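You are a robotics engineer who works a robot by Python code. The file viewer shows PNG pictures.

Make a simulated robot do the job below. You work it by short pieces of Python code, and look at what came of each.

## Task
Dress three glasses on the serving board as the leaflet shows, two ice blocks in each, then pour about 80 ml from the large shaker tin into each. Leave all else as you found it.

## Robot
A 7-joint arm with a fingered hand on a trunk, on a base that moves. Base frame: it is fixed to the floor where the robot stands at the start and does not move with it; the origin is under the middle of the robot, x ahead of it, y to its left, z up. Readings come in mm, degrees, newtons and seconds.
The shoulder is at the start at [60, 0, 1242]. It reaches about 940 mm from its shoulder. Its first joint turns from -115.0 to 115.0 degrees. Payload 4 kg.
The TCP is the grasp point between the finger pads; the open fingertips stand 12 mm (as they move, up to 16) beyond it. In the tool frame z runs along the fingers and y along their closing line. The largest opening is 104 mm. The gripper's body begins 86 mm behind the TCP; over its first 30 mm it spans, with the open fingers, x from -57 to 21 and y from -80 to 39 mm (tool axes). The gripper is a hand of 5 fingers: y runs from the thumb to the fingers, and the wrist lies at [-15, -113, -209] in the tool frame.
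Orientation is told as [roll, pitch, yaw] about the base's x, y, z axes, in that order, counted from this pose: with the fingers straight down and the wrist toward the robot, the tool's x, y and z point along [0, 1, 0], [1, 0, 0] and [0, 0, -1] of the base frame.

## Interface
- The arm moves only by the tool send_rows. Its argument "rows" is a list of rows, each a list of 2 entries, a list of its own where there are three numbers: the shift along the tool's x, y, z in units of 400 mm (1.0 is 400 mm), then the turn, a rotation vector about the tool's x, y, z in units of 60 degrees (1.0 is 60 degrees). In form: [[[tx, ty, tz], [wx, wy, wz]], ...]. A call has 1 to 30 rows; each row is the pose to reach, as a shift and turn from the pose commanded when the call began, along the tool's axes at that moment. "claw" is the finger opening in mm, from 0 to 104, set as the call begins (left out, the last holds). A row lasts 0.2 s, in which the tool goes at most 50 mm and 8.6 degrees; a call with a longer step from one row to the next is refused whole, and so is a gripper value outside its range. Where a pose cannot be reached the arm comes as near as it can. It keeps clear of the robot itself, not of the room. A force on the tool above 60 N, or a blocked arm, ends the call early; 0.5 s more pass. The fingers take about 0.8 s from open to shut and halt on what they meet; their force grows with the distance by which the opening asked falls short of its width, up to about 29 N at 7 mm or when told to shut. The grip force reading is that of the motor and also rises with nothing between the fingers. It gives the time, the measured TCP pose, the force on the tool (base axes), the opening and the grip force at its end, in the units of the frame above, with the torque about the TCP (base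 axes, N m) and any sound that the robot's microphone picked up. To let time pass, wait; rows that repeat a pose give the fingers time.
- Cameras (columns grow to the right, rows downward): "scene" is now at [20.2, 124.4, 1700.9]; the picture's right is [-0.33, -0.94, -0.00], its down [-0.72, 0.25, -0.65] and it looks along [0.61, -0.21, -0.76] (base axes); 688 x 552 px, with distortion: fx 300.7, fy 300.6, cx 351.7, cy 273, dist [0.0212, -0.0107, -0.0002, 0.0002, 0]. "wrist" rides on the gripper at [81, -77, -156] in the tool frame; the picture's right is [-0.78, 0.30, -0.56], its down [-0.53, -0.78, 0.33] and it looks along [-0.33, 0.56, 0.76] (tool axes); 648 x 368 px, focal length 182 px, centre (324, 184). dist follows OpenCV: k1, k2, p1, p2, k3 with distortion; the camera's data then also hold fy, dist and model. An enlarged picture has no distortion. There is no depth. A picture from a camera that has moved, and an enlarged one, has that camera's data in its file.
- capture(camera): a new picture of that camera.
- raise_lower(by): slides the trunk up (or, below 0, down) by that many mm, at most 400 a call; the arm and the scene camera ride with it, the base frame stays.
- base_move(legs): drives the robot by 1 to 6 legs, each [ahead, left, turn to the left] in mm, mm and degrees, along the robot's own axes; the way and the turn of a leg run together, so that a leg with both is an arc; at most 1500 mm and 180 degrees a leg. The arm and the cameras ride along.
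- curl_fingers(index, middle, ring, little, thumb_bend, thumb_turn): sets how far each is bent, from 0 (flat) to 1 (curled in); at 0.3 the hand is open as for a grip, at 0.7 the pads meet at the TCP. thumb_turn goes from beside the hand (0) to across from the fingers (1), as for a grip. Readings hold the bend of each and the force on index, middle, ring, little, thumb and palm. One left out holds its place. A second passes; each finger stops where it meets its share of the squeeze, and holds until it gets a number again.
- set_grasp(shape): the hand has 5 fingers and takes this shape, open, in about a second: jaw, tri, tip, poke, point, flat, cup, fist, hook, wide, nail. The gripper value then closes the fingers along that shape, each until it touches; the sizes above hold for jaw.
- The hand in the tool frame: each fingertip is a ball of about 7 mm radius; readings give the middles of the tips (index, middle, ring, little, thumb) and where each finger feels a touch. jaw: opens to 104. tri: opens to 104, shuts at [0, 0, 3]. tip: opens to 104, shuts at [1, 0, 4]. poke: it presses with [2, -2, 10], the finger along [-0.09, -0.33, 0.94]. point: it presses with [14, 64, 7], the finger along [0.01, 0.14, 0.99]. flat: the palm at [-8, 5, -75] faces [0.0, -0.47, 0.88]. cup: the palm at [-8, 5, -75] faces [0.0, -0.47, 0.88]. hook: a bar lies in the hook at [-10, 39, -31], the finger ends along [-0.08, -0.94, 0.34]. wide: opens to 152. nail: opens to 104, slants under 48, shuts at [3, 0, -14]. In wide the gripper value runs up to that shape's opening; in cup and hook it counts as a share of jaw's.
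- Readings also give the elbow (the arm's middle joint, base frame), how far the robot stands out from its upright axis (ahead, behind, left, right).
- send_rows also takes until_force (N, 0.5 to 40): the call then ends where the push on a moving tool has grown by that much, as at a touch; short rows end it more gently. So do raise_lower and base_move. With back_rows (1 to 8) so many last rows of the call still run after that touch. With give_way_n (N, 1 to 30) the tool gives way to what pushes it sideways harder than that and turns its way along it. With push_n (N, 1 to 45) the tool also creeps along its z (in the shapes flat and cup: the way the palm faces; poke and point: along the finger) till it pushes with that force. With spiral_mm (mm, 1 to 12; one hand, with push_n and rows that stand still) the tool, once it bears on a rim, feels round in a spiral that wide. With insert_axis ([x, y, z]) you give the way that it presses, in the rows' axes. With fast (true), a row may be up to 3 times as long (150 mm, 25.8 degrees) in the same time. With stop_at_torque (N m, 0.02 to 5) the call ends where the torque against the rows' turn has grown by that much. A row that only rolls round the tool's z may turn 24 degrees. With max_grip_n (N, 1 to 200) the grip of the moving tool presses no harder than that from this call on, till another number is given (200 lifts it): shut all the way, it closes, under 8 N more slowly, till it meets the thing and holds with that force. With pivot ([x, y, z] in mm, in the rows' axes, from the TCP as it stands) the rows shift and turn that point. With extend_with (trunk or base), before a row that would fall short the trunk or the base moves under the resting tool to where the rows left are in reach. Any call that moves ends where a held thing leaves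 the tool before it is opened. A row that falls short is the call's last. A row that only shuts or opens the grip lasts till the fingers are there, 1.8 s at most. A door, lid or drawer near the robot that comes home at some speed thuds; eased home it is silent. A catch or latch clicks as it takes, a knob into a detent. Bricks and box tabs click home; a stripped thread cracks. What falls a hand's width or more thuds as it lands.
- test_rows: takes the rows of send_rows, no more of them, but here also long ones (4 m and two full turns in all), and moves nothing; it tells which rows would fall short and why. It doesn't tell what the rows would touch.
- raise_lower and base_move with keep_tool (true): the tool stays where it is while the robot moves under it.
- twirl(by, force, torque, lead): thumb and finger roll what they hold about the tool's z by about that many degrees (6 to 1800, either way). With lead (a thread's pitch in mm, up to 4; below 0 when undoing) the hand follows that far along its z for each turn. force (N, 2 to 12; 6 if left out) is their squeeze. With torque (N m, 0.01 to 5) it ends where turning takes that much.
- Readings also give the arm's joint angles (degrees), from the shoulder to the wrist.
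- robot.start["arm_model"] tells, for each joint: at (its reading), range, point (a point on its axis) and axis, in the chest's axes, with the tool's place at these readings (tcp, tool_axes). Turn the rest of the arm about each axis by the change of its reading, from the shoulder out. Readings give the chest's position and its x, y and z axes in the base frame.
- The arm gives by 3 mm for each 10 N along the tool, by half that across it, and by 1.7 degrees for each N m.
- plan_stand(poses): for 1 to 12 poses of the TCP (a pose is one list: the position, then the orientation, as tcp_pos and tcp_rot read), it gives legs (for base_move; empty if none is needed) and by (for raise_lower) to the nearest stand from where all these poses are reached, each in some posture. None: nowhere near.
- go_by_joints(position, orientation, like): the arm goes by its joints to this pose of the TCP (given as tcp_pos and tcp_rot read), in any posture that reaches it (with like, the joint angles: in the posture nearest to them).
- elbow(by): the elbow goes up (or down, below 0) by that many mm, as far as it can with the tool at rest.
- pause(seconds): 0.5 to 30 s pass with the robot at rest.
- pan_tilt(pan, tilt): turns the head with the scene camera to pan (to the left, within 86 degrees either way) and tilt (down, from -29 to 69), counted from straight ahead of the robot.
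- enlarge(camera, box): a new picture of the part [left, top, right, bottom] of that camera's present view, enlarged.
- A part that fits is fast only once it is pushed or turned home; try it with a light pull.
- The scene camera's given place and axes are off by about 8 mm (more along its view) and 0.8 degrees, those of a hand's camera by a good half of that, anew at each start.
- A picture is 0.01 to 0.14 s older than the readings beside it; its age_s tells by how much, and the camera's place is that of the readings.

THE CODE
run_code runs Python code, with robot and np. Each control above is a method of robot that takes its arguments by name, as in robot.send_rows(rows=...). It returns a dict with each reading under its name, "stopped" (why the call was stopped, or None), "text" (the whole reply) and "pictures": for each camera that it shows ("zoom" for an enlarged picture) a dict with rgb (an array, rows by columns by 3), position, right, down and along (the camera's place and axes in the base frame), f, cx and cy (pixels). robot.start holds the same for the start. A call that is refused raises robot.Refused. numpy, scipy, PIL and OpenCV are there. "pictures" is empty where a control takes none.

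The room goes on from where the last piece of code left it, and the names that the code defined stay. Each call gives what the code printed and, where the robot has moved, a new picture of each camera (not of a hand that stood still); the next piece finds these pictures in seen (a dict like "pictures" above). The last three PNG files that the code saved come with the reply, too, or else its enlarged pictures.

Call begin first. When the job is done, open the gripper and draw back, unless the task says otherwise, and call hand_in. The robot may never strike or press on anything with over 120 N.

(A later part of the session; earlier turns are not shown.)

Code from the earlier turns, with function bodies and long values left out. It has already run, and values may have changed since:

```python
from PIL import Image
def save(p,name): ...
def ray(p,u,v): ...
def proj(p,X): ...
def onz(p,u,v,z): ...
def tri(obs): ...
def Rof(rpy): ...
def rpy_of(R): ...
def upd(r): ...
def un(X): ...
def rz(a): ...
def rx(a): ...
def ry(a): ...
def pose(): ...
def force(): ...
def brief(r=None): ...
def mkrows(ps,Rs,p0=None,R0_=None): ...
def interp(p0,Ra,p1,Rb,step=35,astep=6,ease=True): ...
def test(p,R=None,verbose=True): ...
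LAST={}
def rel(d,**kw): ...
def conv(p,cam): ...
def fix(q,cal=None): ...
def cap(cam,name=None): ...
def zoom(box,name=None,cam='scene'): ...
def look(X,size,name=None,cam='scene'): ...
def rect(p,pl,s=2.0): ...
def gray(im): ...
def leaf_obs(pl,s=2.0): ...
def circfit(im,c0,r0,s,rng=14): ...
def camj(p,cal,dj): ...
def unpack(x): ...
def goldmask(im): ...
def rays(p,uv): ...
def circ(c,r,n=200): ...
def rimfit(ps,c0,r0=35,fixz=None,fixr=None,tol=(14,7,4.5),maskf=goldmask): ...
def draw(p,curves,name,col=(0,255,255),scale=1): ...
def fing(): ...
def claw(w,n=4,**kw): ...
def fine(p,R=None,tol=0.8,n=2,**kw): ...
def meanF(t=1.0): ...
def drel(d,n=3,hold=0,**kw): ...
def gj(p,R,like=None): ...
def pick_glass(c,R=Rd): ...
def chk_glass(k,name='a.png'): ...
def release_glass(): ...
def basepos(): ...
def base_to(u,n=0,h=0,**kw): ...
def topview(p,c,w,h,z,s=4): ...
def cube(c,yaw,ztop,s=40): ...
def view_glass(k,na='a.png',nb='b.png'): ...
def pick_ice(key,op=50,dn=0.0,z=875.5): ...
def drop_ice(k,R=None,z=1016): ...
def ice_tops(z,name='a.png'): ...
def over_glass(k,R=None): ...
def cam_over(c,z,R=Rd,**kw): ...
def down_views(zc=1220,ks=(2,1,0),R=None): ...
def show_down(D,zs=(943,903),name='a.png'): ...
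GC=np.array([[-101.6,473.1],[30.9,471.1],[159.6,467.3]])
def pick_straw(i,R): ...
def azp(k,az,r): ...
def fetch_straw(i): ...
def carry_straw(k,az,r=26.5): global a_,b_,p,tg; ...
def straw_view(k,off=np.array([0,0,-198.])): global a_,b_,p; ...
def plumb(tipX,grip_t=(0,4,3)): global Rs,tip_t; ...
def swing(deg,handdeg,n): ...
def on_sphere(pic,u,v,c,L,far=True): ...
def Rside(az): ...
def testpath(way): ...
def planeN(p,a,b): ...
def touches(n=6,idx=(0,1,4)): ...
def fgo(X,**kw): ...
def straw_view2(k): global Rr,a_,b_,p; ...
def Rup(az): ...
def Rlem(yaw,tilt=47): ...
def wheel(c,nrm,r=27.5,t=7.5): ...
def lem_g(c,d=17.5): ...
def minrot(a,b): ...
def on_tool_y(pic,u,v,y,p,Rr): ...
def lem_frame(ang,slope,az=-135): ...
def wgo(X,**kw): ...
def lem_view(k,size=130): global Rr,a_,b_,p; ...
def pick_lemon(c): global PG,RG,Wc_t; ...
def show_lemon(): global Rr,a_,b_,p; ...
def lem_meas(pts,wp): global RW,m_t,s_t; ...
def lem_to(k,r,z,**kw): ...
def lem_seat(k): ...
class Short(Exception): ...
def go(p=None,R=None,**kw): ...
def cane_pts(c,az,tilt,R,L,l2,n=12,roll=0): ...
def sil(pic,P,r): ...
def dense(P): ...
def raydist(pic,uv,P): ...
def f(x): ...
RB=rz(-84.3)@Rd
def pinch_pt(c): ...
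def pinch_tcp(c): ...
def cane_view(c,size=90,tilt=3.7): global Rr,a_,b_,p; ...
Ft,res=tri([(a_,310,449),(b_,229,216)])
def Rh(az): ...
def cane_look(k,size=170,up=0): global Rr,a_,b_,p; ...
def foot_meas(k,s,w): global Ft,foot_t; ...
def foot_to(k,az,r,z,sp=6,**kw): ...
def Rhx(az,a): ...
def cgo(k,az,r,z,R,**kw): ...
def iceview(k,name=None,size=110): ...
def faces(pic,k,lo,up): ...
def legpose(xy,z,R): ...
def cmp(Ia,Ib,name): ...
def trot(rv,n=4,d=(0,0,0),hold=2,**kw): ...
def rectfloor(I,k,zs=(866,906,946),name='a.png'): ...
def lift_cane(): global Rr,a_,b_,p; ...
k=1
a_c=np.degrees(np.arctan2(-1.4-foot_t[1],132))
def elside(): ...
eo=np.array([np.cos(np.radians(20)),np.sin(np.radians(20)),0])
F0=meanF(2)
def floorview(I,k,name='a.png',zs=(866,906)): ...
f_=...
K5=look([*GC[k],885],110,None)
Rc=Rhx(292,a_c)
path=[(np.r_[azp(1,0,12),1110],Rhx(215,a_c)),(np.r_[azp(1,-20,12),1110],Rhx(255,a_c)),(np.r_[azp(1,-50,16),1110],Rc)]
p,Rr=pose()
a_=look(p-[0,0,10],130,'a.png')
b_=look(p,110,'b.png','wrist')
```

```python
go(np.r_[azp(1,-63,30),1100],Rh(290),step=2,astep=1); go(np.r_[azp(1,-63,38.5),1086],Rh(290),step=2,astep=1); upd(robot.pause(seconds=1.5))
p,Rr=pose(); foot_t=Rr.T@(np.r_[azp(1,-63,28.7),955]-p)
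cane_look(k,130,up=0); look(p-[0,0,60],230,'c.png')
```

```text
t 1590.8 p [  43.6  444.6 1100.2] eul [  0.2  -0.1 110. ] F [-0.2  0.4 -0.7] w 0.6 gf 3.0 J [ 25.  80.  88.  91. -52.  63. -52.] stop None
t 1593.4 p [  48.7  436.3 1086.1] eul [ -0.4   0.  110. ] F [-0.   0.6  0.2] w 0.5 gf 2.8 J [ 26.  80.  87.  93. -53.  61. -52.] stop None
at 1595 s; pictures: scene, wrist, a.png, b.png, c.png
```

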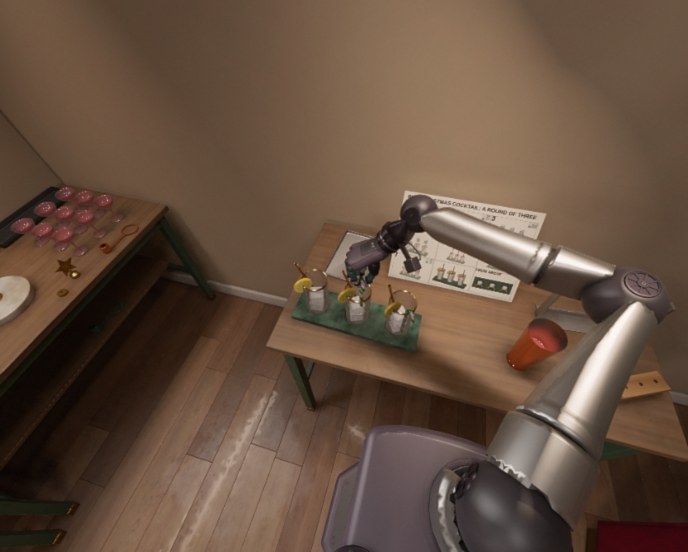

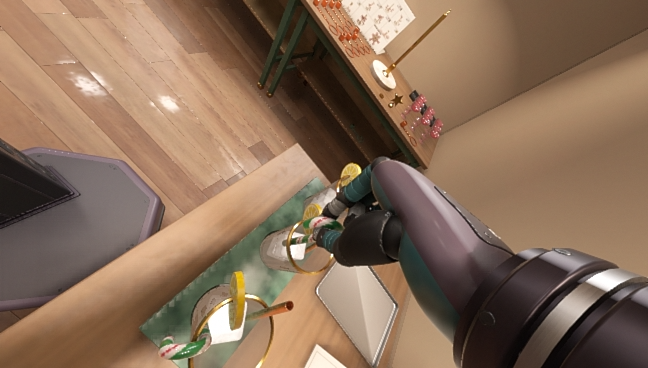

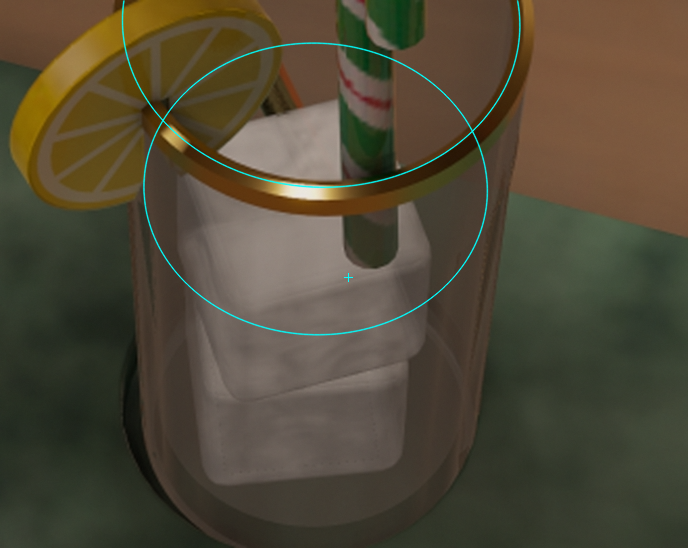

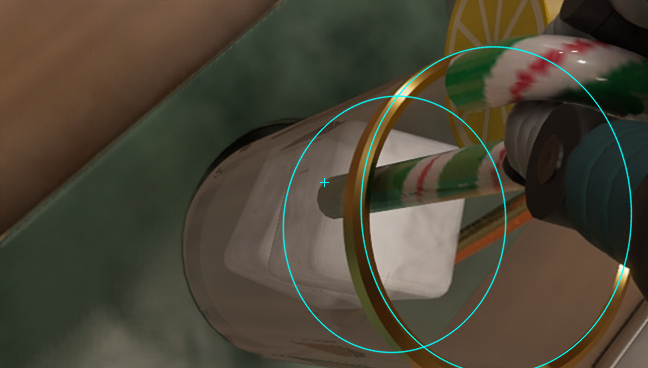

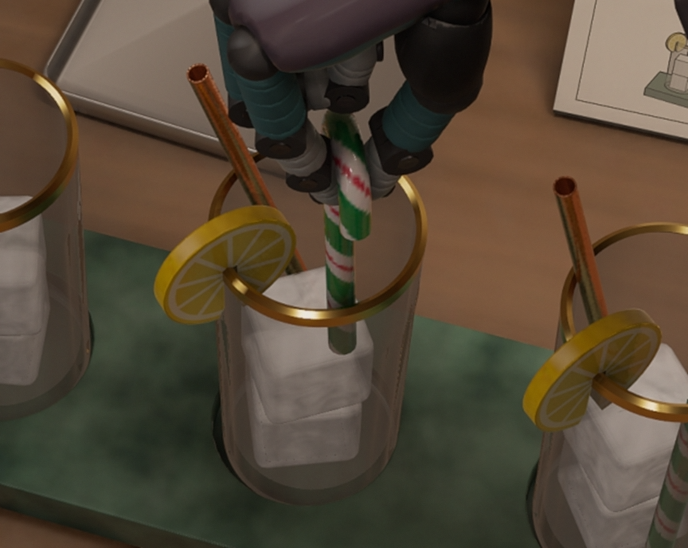

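```python
foot_meas(k,(371,250),(335,196))
d_=Ft[:2]-GC[k]; azf=np.degrees(np.arctan2(d_[1],d_[0]))
sh_=(azp(1,-64,28.7)-azp(1,azf,28.7)); print(sh_)
drel([*sh_,0],n=5,hold=1); upd(robot.pause(seconds=1))
drel([0,0,-(Ft[2]-935)],n=14,hold=1); upd(robot.pause(seconds=1))
cane_look(k,130,up=0); look(p-[0,0,60],230,'c.png'); fing()
```

```text
foot [ 47.3 448.  962.8] res [0.4 0.4] tool [-11.6  -1.7 123.3] r 28.3 az -55.0
[-4.1 -2.4]
t 1596.5 p [  44.4  433.9 1086.7] eul [ -0.4   0.  110. ] F [-0.7 -0.1  0.2] w 0.5 gf 2.9 J [ 26.  80.  87.  94. -53.  61. -51.] stop None
t 1601.0 p [  44.9  434.6 1057.9] eul [ -0.4   0.  110. ] F [ 0.3 -0.   0.5] w 0.3 gf 2.5 J [ 26.  84.  85.  94. -56.  59. -52.] stop None
{'gripper_width': 0.3, 'finger_force': 3.6, 'shape': 'tip', 'bend': [0.7, 0.97, 0.99, 1.0, 0.69, 1.0], 'finger forces': [0.2, 0.0, 0.1, 0.0, 0.0, 0.0], 'fingertips': [[2.0, 3.1, 3.8], [-9.0, -3.5, -53.1], [-24.2, -5.2, -60.4], [-36.6, -6.7, -65.9], [0.3, -7.9, 2.4]]}
at 1602 s; pictures: scene, wrist, a.png, b.png, c.png
```

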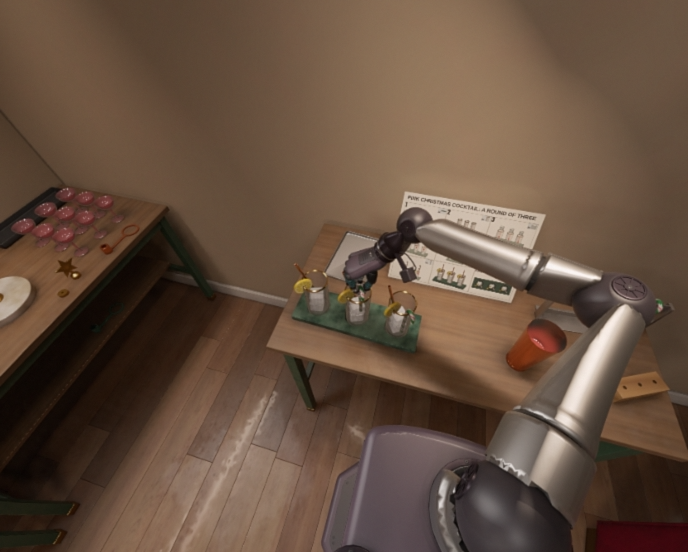

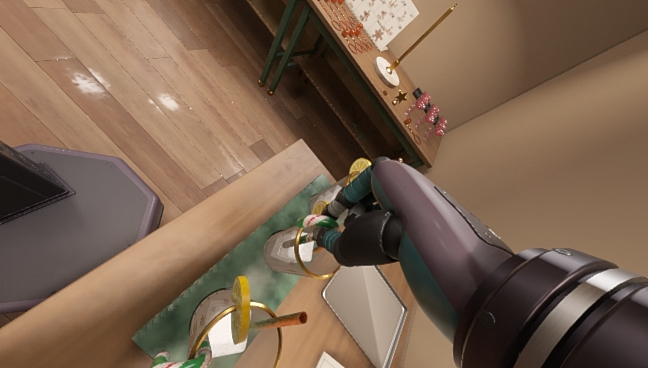

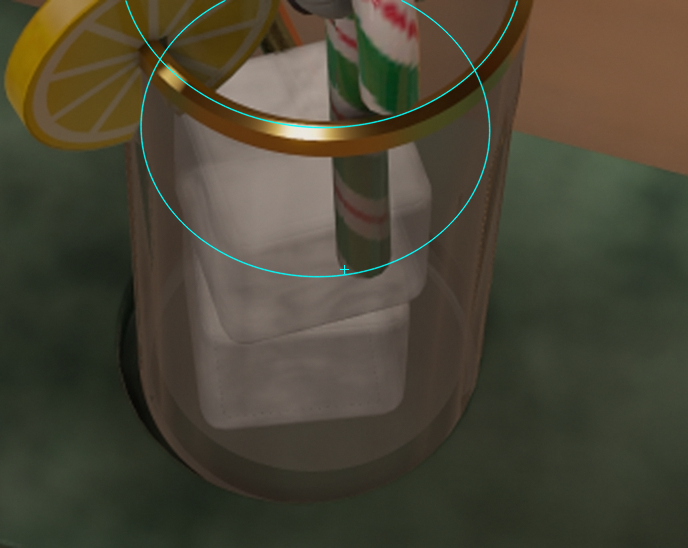

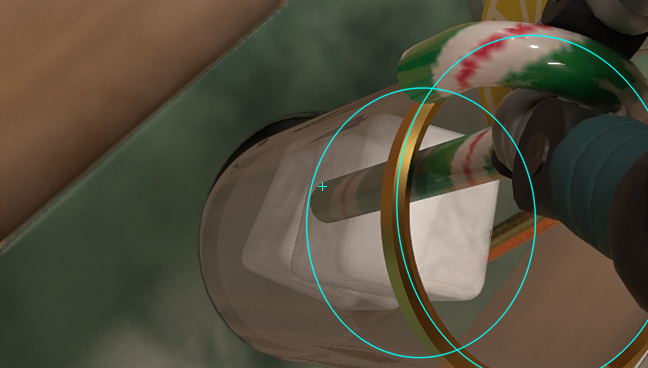

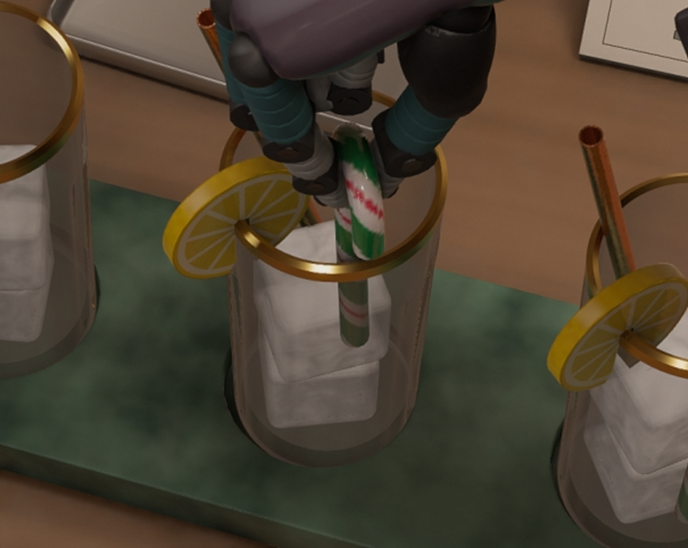

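```python
drel([-3,-1,-20],n=10,hold=1,until_force=1.6)
if not LAST['r']['stopped']: drel([0,0,-17],n=10,hold=1,until_force=1.6)
upd(robot.pause(seconds=1)); fing()
cane_look(k,140,up=20); look(p-[0,0,60],230,'c.png')
```

```text
t 1604.5 p [  41.6  433.7 1037.9] eul [ -0.4   0.  110. ] F [0. 0. 0.] w 0.3 gf 3.0 J [ 25.  85.  83.  94. -57.  57. -52.] stop None
t 1606.9 p [  43.2  433.6 1022. ] eul [ -0.4   0.  110. ] F [-0.2 -0.2  1.2] w 0.3 gf 3.1 J [ 25.  86.  81.  94. -58.  55. -53.] stop None
{'gripper_width': 0.3, 'finger_force': 3.1, 'shape': 'tip', 'bend': [0.7, 0.97, 0.99, 1.0, 0.69, 1.0], 'finger forces': [0.1, 0.0, 0.0, 0.0, 0.1, 0.1], 'fingertips': [[2.0, 3.1, 3.8], [-9.0, -3.5, -53.1], [-24.2, -5.2, -60.4], [-36.6, -6.7, -65.9], [0.3, -7.9, 2.4]]}
at 1608 s; pictures: scene, wrist, a.png, b.png, c.png
```

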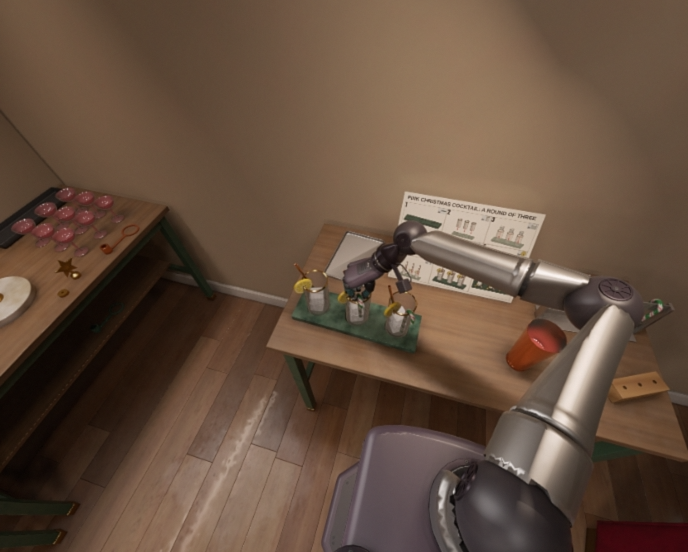

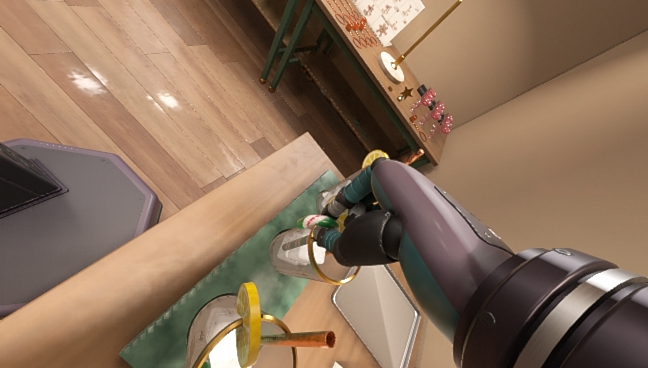

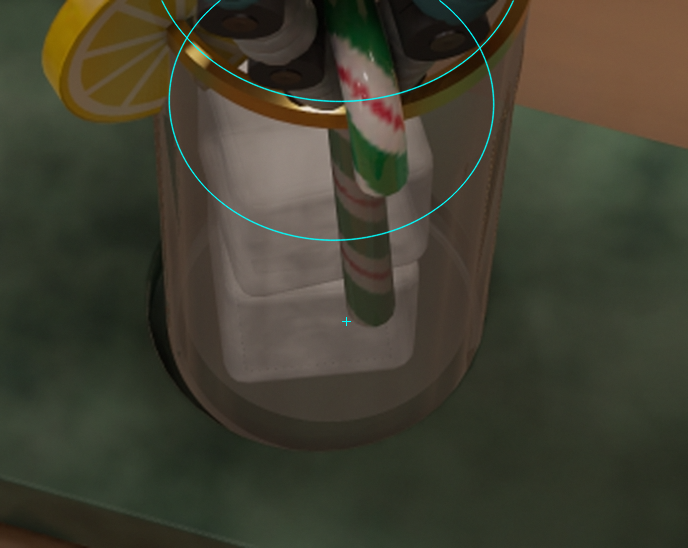

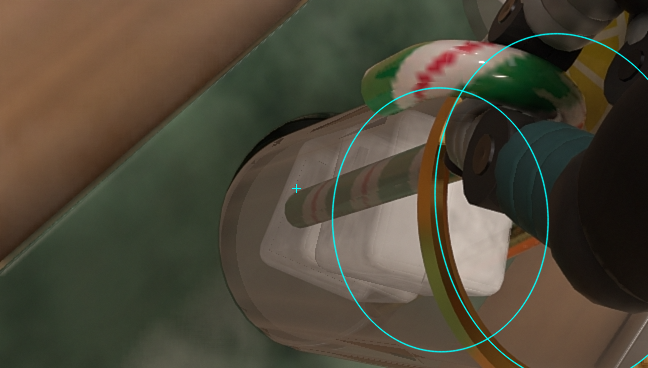

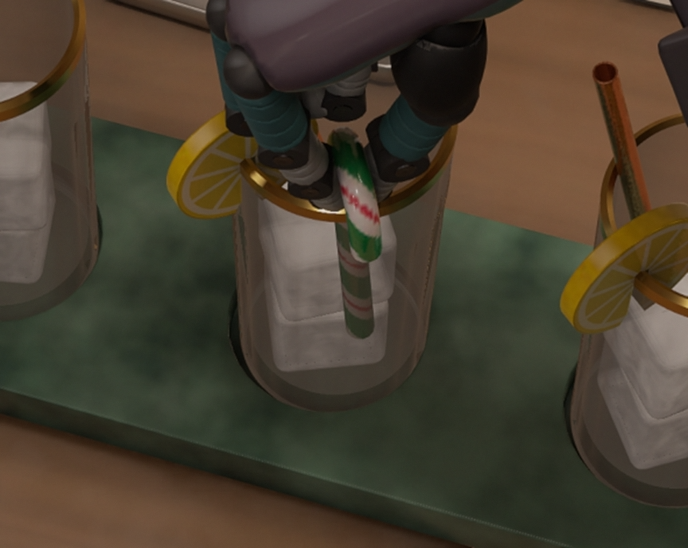

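```python
foot_meas(k,(373,310),(298,211))
go(np.r_[azp(1,-53,38),1016],Rh(298),step=1.5,astep=1.5,hold=1,until_force=1.6); upd(robot.pause(seconds=1))
cane_look(k,140,up=20); look(p-[0,0,60],230,'c.png')
```

```text
foot [ 46.  450.7 897.6] res [0.7 0.7] tool [-15.1  -7.5 124.3] r 25.4 az -54.0
t 1610.8 p [  53.1  440.9 1015.8] eul [ -0.1   0.  118.1] F [ 0.6 -1.  -0.1] w 0.3 gf 3.2 J [ 24.  90.  82.  89. -57.  62. -63.] stop None
at 1612 s; pictures: scene, wrist, a.png, b.png, c.png
```

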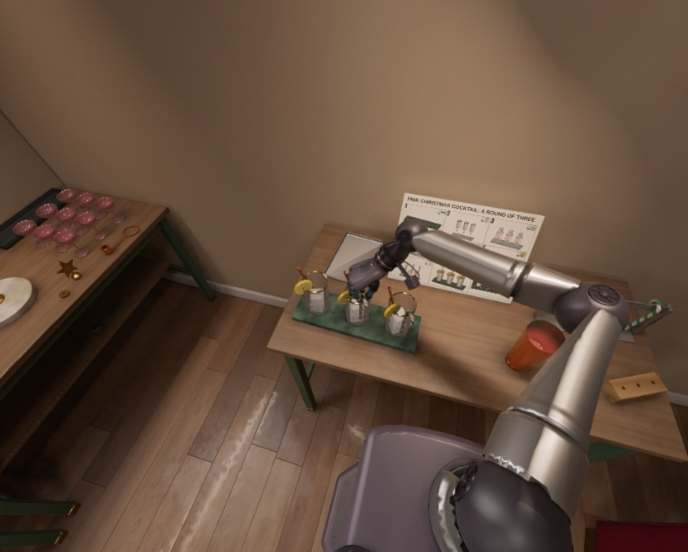

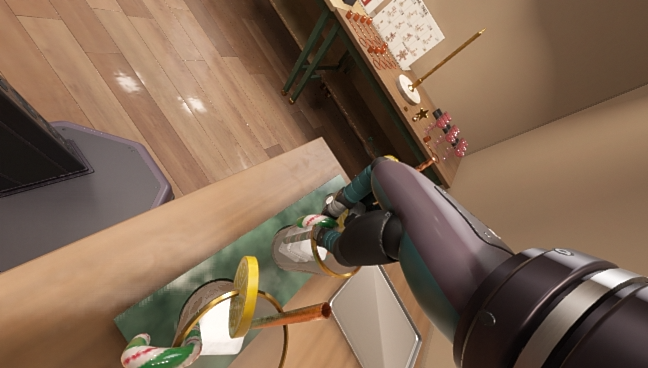

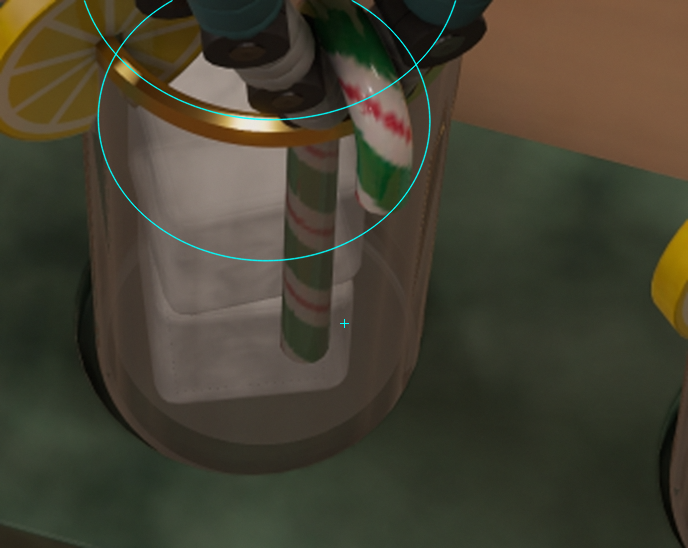

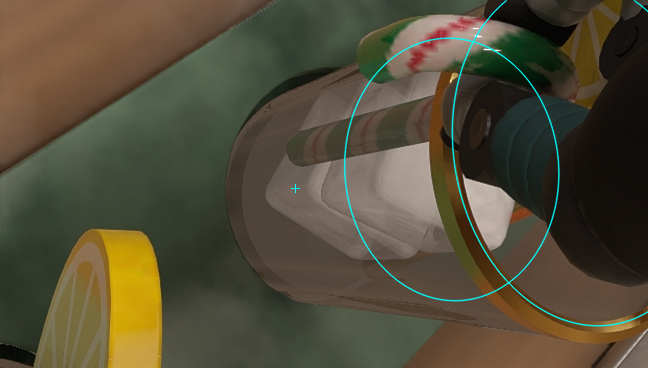

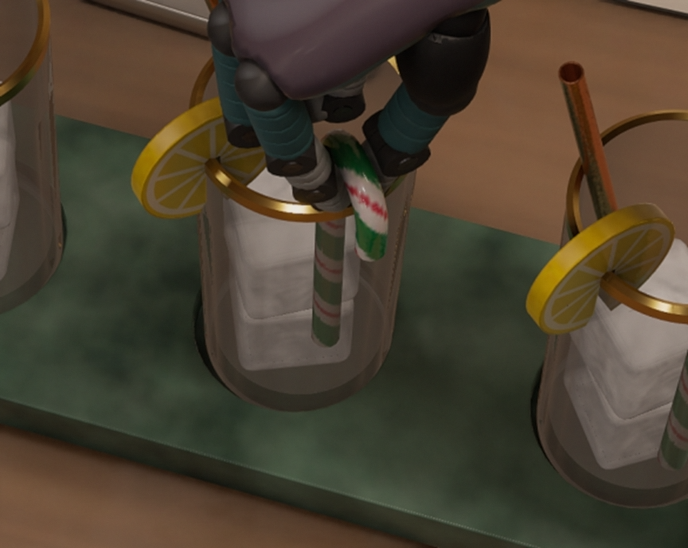

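```python
claw(7,5,max_grip_n=10); fing(); look(p-[0,0,60],230,'a.png')
claw(18,6); fing(); look(p-[0,0,60],230,'c.png'); look([*azp(k,-53,35),1000],130,'b.png','wrist')
```

```text
{'gripper_width': 7.4, 'finger_force': 0.0, 'shape': 'tip', 'bend': [0.67, 0.93, 0.95, 0.96, 0.67, 1.0], 'finger forces': [0.2, 0.0, 0.0, 0.0, 0.0, 0.0], 'fingertips': [[0.1, 10.0, 4.2], [-9.3, -3.7, -46.6], [-24.7, -6.6, -56.4], [-37.0, -8.5, -62.2], [0.4, -11.3, 2.5]]}
{'gripper_width': 18.3, 'finger_force': 0.1, 'shape': 'tip', 'bend': [0.63, 0.93, 0.95, 0.96, 0.63, 1.0], 'finger forces': [0.0, 0.0, 0.0, 0.0, 0.1, 0.0], 'fingertips': [[0.5, 16.4, 4.2], [-9.3, -3.7, -46.6], [-24.7, -6.6, -56.4], [-37.0, -8.5, -62.2], [-0.4, -17.4, 3.5]]}
at 1615 s; pictures: scene, wrist, a.png, c.png, b.png
```

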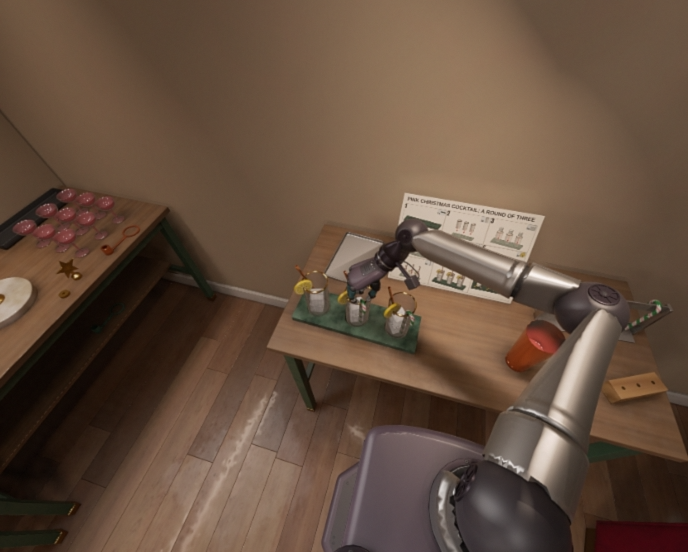

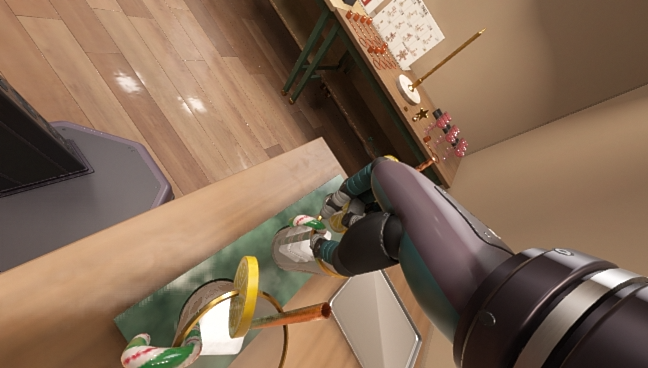

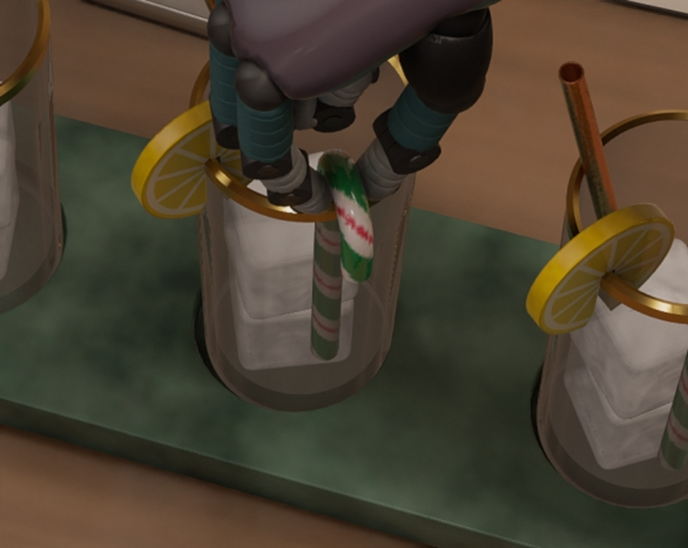

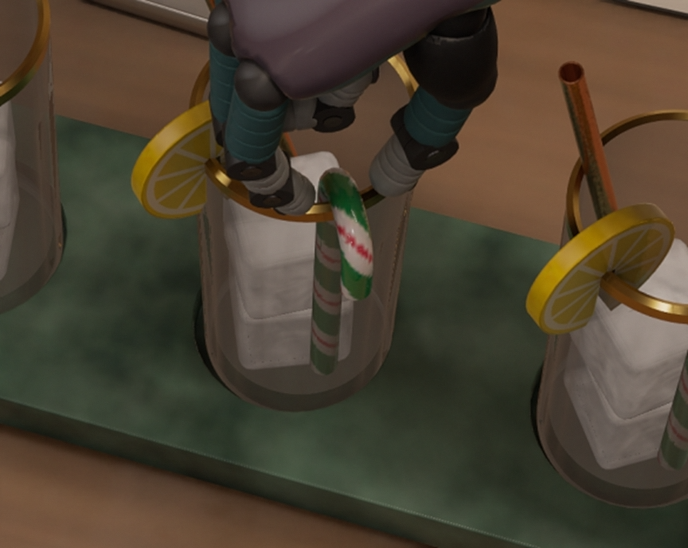

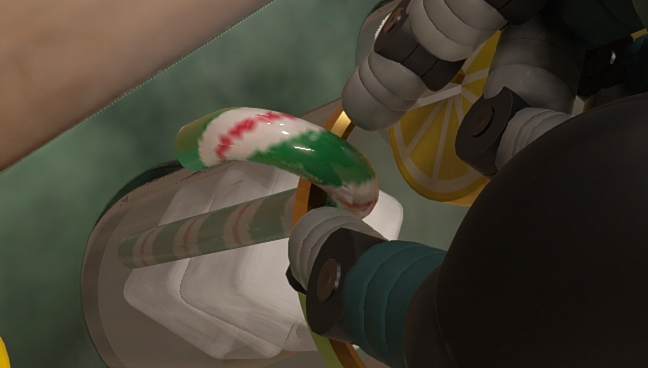

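```python
drel([1,0,25],n=6); drel([5,-5,110],n=8)
go([200,520,1230],Rh(260),step=25); go([330,580,1220],Rh(200),step=30); elside()
look([30,470,970],420,'c.png')
base_to(570,-20,0); upd(robot.pan_tilt(pan=-20,tilt=50))
CC=np.array([844.3,662.5,981.5])
testpath([([700,600,1210],Rh(150)),(pinch_tcp(CC)+[0,0,100],RB),(pinch_tcp(CC),RB)])
go([700,600,1210],Rh(150),step=30)
go(pinch_tcp(CC)+[0,0,100],RB,step=25); elside()
claw(20,3,max_grip_n=20)
fine(pinch_tcp(CC)+[0,0,27],RB,step=15)
cane_view(CC)
```

```text
t 1616.6 p [  53.7  441.8 1040.4] eul [ -0.1   0.  118.1] F [ 0.3  0.6 -0.7] w 18.3 gf 0.0 J [ 24.  87.  84.  89. -55.  64. -63.] stop None
t 1618.6 p [  58.1  437.1 1150.6] eul [ -0.1  -0.1 118.1] F [ 0.2 -0.2 -0.7] w 18.3 gf 0.1 J [ 26.  78.  93.  89. -47.  72. -58.] stop None
t 1621.8 p [ 201.1  518.5 1230.7] eul [-0.1  0.3 80.3] F [-0.1  0.2 -0.5] w 18.3 gf 0.1 J [ 46.  68.  96.  88. -45.  68. -40.] stop None
t 1624.9 p [ 329.6  581.  1217.3] eul [ 0.3  0.3 19.7] F [-0.  -0.1  0.2] w 18.3 gf 0.0 J [ 59.  49.  80.  96. -57.  42.  13.] stop None
elbow [ 547.5  175.5 1496.5] right of plane 207
base (array([567.7, -19.2]), np.float64(0.1880764883343531)) None
t 1627.1 p [ 577.2  580.  1217.8] eul [ 0.2  0.3 20.1] F [ 0.1 -0.2 -1. ] w 18.3 gf 0.0 J [ 59.  49.  80.  96. -57.  42.  13.] stop None
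7 every row is in reach
fingertips at the last pose, as now bent (base frame): [[1079.0, -81.0, 992.0], [1058.0, -77.0, 1043.0], [1046.0, -88.0, 1052.0], [1038.0, -97.0, 1058.0], [1053.0, -62.0, 993.0]]
t 1631.0 p [ 698.8  600.5 1210.1] eul [  0.2   0.3 -30.1] F [ 1.2 -0.1 -0.3] w 18.3 gf 0.1 J [ 49.  36.  54.  92. -67.  44.  63.] stop None
t 1633.9 p [ 848.1  651.5 1097.2] eul [ -0.1  -0.4 -84.2] F [-0.5  0.6 -0.8] w 18.3 gf 0.0 J [ 32.  61.  33.  59. -71.  68.  98.] stop None
elbow [ 726.6  298.6 1439.6] right of plane 80
t 1637.7 p [ 845.1  655.  1024. ] eul [ -0.3   0.1 -84.7] F [ 0.1 -0.   0.8] w 19.8 gf 0.1 J [ 30.  68.  30.  58. -74.  64. 104.] stop None
  !! off by 3.5 0.5
t 1637.7 p [ 845.1  655.  1024. ] eul [ -0.3   0.1 -84.7] F [ 0.1 -0.   0.8] w 19.8 gf 0.1 J [ 30.  68.  30.  58. -74.  64. 104.] stop None
at 1638 s; pictures: scene, wrist, c.png, a.png, b.png
```

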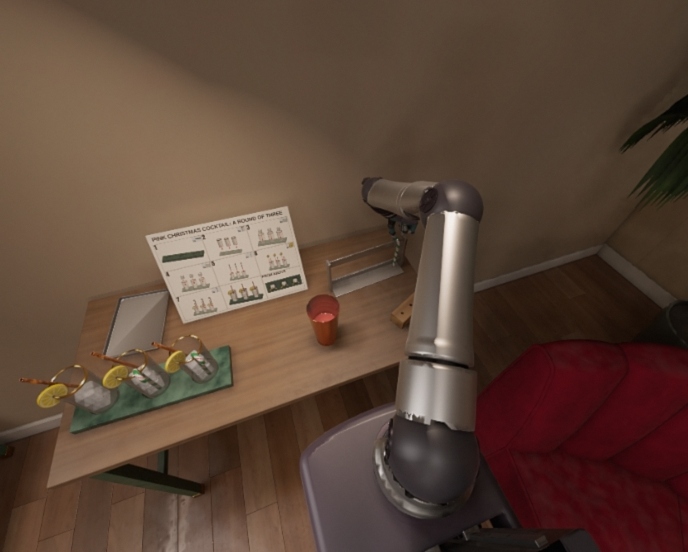

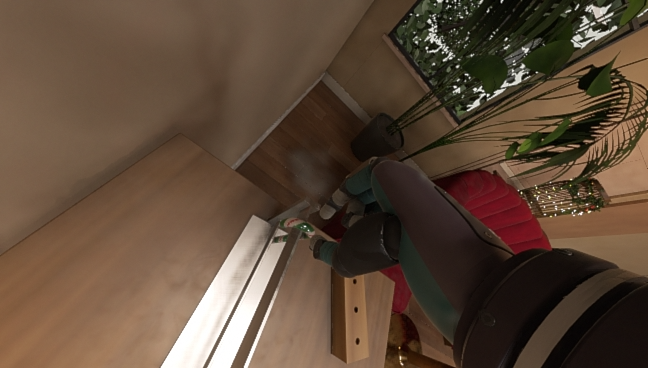

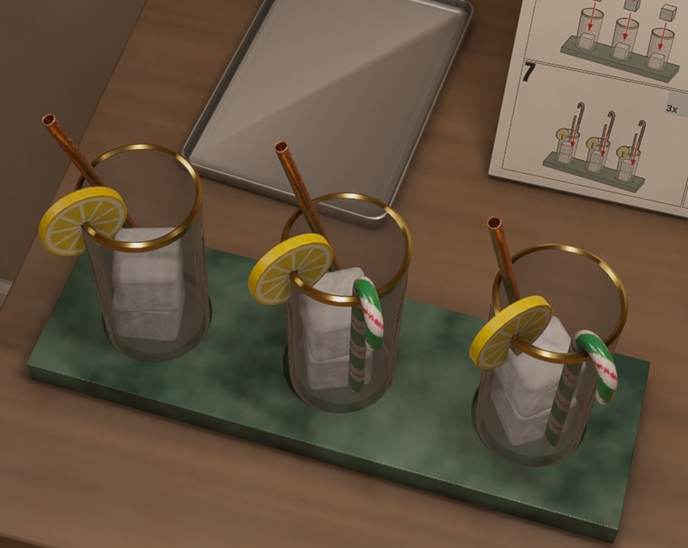

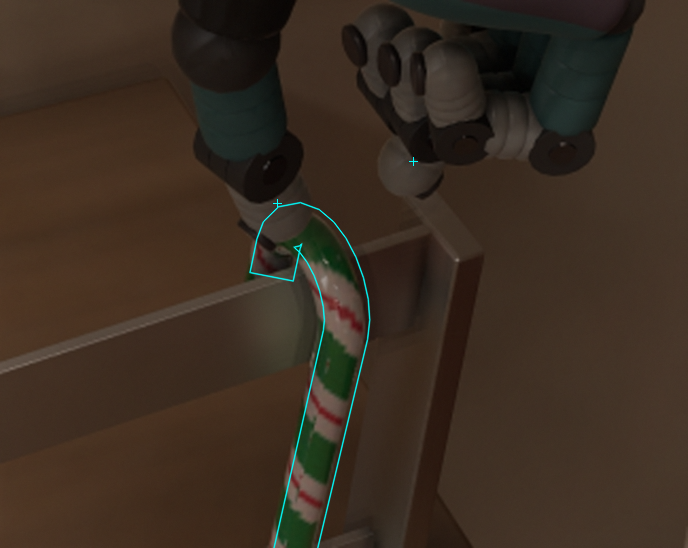

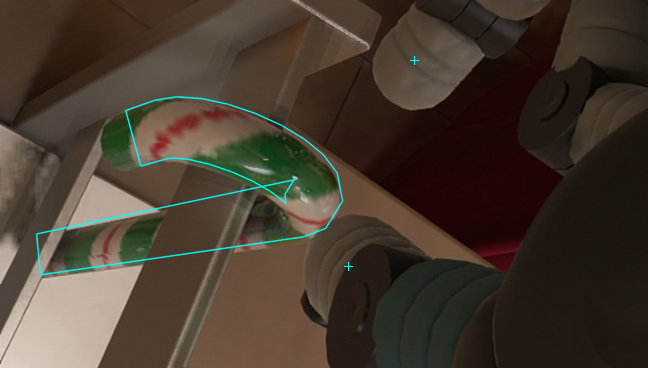

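```python
X,res=tri([(a_,456,260),(b_,367,48)]); print(X,res,'rel pinch (tool)',RB.T@(X-pinch_tcp(CC)))
claw(15,4); fing()
F0=meanF(1)
p,_=pose(); drel(pinch_tcp(CC)-p+[-0.5,0,12],n=6,hold=1,until_force=2)
p,_=pose(); drel(pinch_tcp(CC)-p+[-0.5,0,0],n=8,hold=1,until_force=2); print(pinch_tcp(CC), meanF(1)-F0); fing()
cane_view(CC,70)
```

```text
[874.6 652.8 989.6] [0.2 0.2] rel pinch (tool) [-2.1 27.8  6.1]
{'gripper_width': 16.4, 'finger_force': 0.1, 'shape': 'tip', 'bend': [0.65, 0.93, 0.95, 0.96, 0.64, 1.0], 'finger forces': [0.1, 0.0, 0.0, 0.1, 0.0, 0.0], 'fingertips': [[0.8, 13.9, 4.2], [-9.3, -3.7, -46.6], [-24.6, -6.3, -55.6], [-37.0, -8.5, -62.2], [0.1, -15.1, 2.9]]}
t 1641.7 p [ 847.1  651.4 1008.5] eul [ -0.3   0.1 -84.7] F [ 0.3 -0.2  0.6] w 16.8 gf 0.1 J [ 30.  69.  29.  58. -74.  62. 105.] stop None
t 1643.9 p [847.5 653.  994.6] eul [ -0.3   0.1 -84.7] F [ 0.6  0.2 -0.3] w 16.8 gf 0.0 J [ 30.  70.  29.  58. -74.  62. 106.] stop None
[846.7 652.2 995.7] [-0.3 -0.5  0.2]
{'gripper_width': 16.8, 'finger_force': 0.1, 'shape': 'tip', 'bend': [0.65, 0.93, 0.95, 0.96, 0.64, 1.0], 'finger forces': [0.0, 0.0, 0.0, 0.1, 0.0, 0.0], 'fingertips': [[0.8, 13.9, 4.2], [-9.3, -3.7, -46.6], [-24.6, -6.3, -55.6], [-37.0, -8.5, -62.2], [0.1, -15.1, 2.9]]}
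at 1645 s; pictures: scene, wrist, a.png, b.png
```

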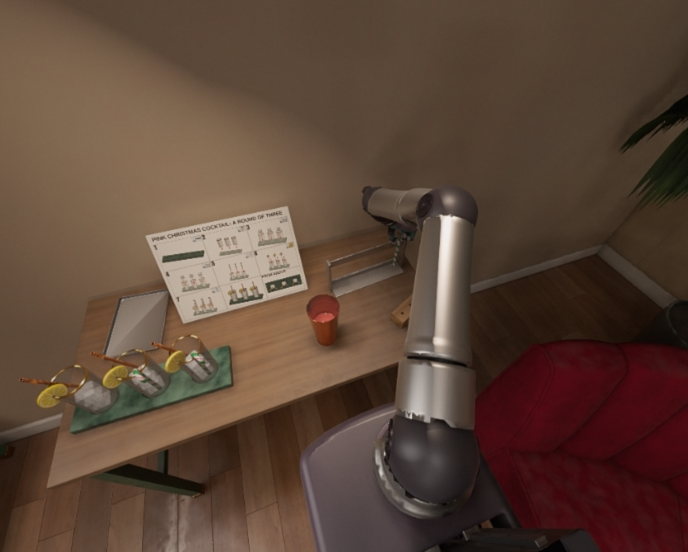

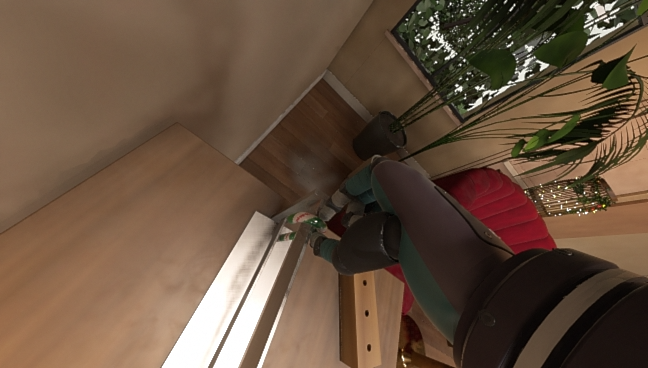

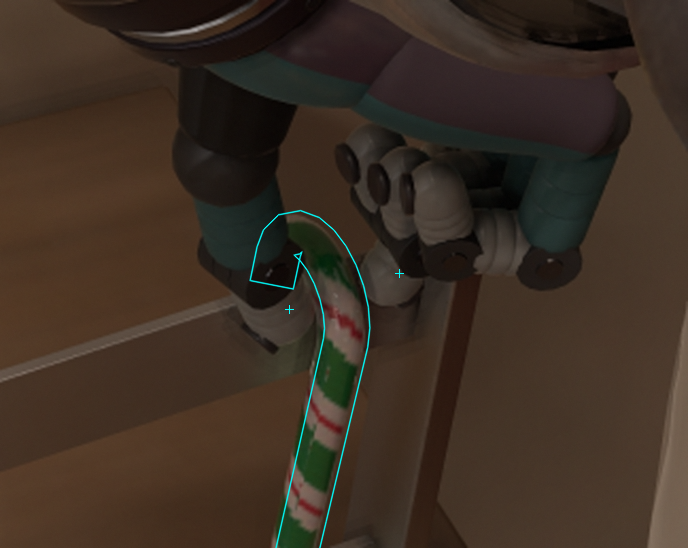

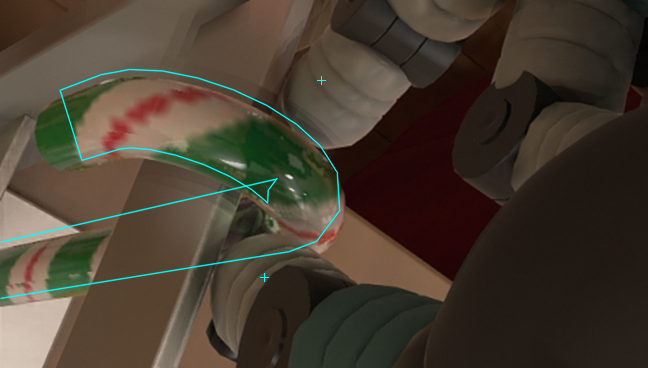

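```python
drel([-0.6,-0.8,0.8],n=2,hold=1)
cane_view(CC,70); Image.open('b.png').save('c.png')
claw(0,8,max_grip_n=4.5); touches(6,idx=(0,4)); brief()
cane_view(CC,70)
```

```text
t 1645.5 p [846.1 651.9 997.1] eul [ -0.3   0.1 -84.7] F [-0.5 -0.2 -0.2] w 16.8 gf 0.0 J [ 30.  70.  29.  58. -74.  61. 106.] stop None
touch [[1.9, 5.0, 4.2], [0.9, -5.2, 3.0]] tips [[1.7, 9.5, 3.4], [-0.2, -11.3, 1.8]] w 9.4 ff [3.6, 0.0, 0.0, 0.0, 3.6, 0.0]
t 1651.0 p [846.2 651.9 997.1] eul [ -0.3   0.1 -84.7] F [ 0.3  0.7 -0.1] w 9.4 gf 4.1 J [ 30.  70.  29.  58. -74.  62. 106.] stop None
at 1651 s; pictures: scene, wrist, c.png, a.png, b.png
```

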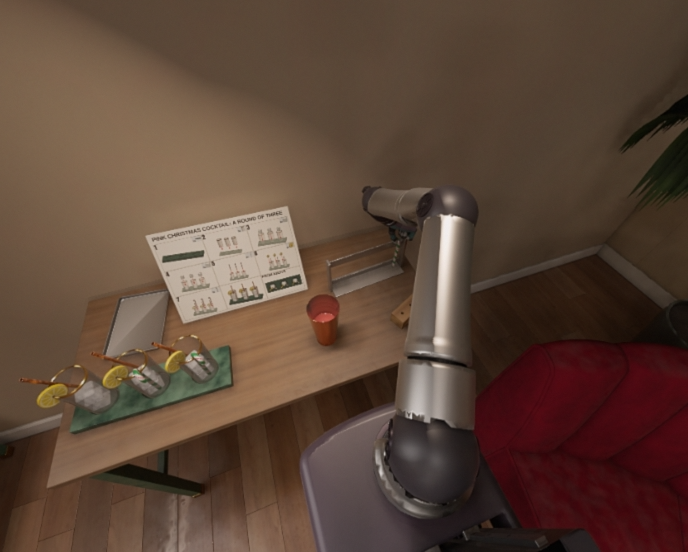

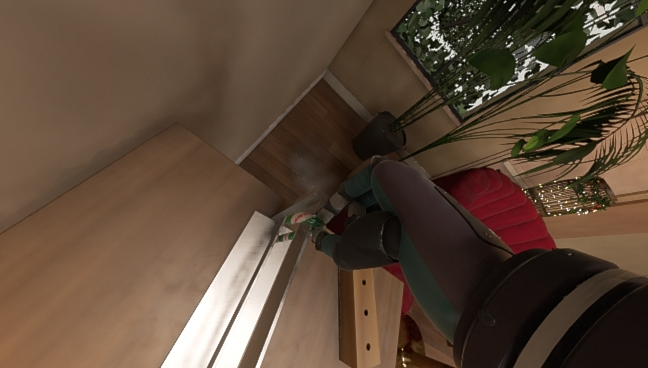

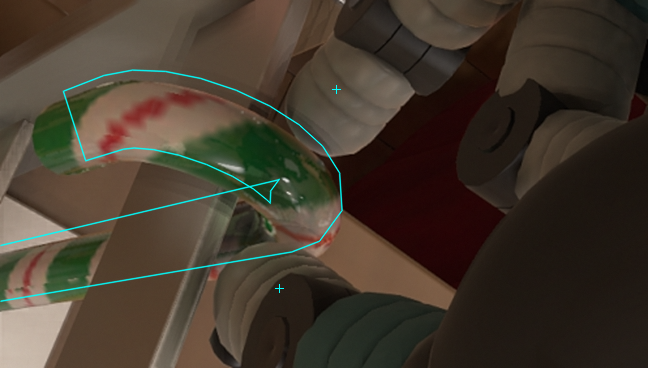

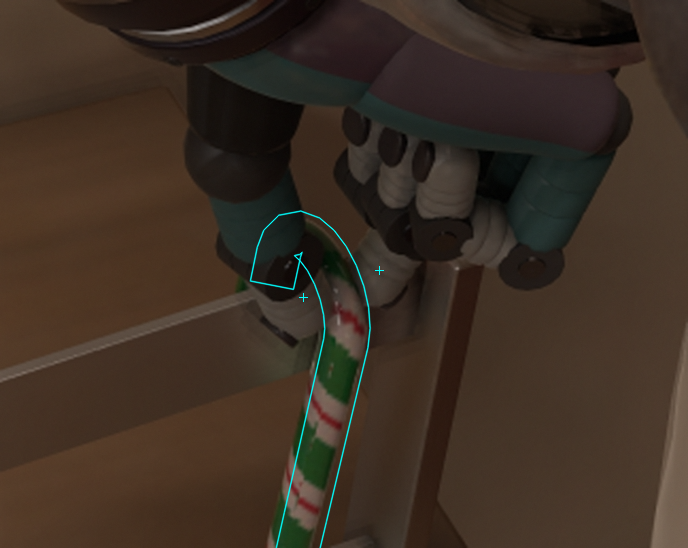

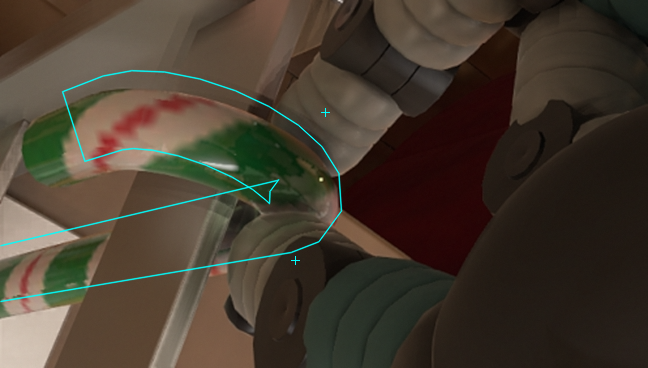

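```python
claw(16,6,max_grip_n=15); upd(robot.pause(seconds=1.5))
drel([-0.3,0.3,-0.9],n=2,hold=1)
cane_view(CC,70); Image.open('b.png').save('c.png')
claw(0,8,max_grip_n=4.5); touches(6,idx=(0,4)); brief()
cane_view(CC,70)
```

```text
t 1655.2 p [846.2 652.9 994.2] eul [ -0.3   0.1 -84.7] F [-0.4  0.9  0. ] w 16.8 gf 0.0 J [ 30.  70.  29.  58. -74.  61. 106.] stop None
touch [[1.0, 4.0, 3.8], [0.6, -5.6, 4.1]] tips [[2.3, 9.0, 3.7], [0.3, -12.4, 3.0]] w 4.5 ff [4.7, 0.0, 0.0, 0.1, 5.0, 0.0]
t 1660.5 p [846.2 652.9 994.3] eul [ -0.3   0.1 -84.7] F [0.1 0.8 0.3] w 4.5 gf 4.8 J [ 30.  70.  29.  58. -74.  61. 106.] stop None
at 1660 s; pictures: scene, wrist, c.png, a.png, b.png
```

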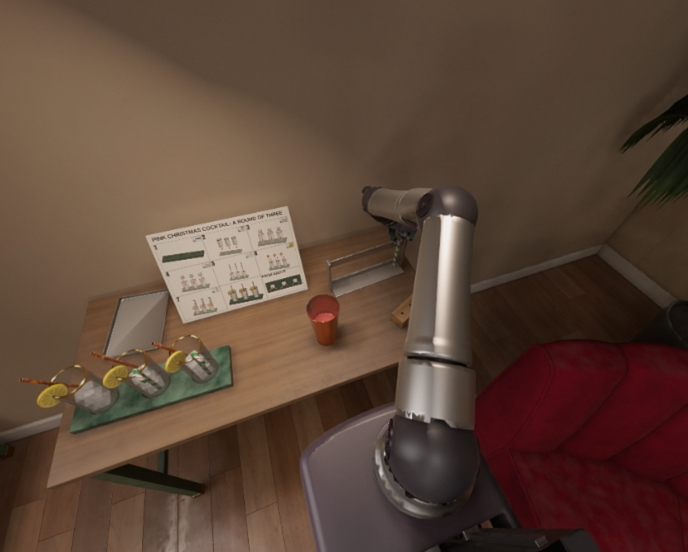

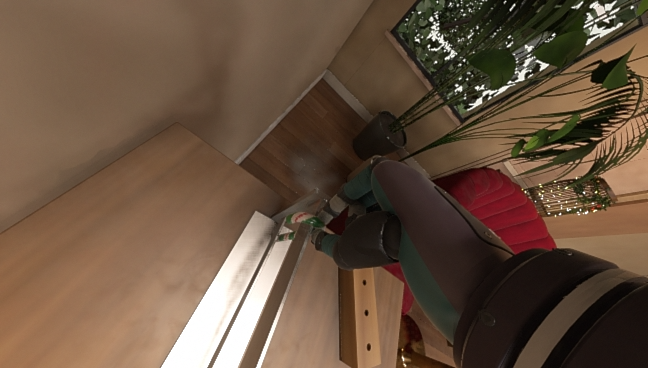

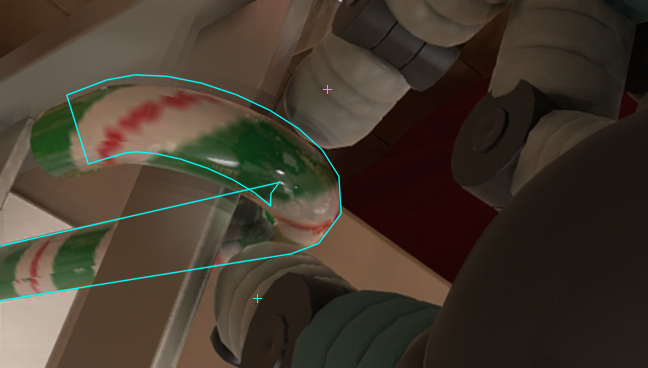

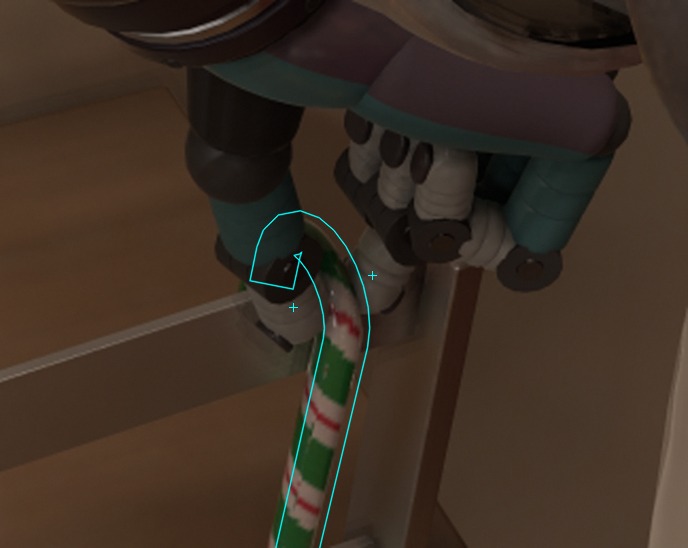

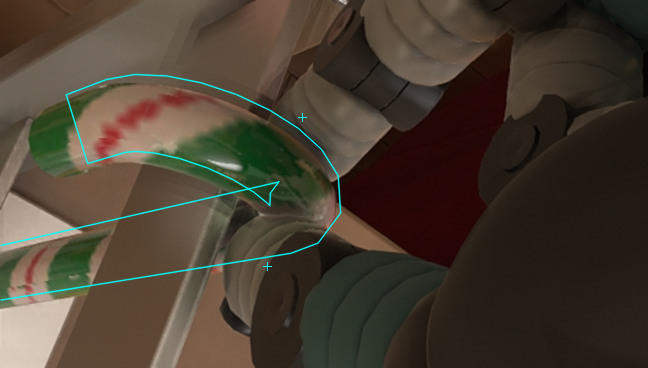

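```python
lift_cane(); elside()
```

```text
t 1662.0 p [ 845.4  652.5 1007.4] eul [ -0.3   0.1 -84.7] F [ 0.  -0.4 -0.4] w 4.5 gf 4.1 J [ 30.  69.  30.  59. -75.  63. 105.] stop None
touch [[1.4, 3.8, 3.7], [1.2, -5.9, 4.7]] tips [[2.3, 9.0, 3.7], [0.6, -12.7, 2.5]] w 4.5 ff [4.5, 0.0, 0.0, 0.0, 4.7, 0.0]
t 1664.2 p [ 846.7  647.1 1029.3] eul [ -0.3   0.1 -84.7] F [-0.5 -0.8 -0.2] w 4.5 gf 4.5 J [ 31.  66.  30.  60. -74.  63. 104.] stop None
touch [[0.4, 4.9, 4.3], [1.4, -5.8, 3.6]] tips [[2.3, 9.0, 3.7], [0.7, -11.8, 2.8]] w 4.5 ff [4.7, 0.0, 0.1, 0.1, 4.8, 0.0]
t 1666.8 p [ 844.7  623.  1058.4] eul [ -0.3   0.1 -84.7] F [-0.1 -0.2 -0.2] w 4.5 gf 4.3 J [ 34.  60.  31.  68. -73.  63. 105.] stop None
t 1669.7 p [ 845.   602.8 1158.4] eul [ -0.3   0.1 -84.7] F [-0.5  0.1 -0.1] w 4.5 gf 4.6 J [ 37.  49.  34.  71. -67.  68.  98.] stop None
touch [[1.2, 4.0, 4.1], [0.8, -5.9, 3.8]] tips [[2.3, 9.0, 3.7], [0.7, -11.8, 2.8]] w 4.5 ff [4.7, 0.1, 0.1, 0.1, 4.6, 0.1]
elbow [ 725.8  249.1 1498.6] right of plane 88
at 1671 s; pictures: scene, wrist, a.png, b.png
```

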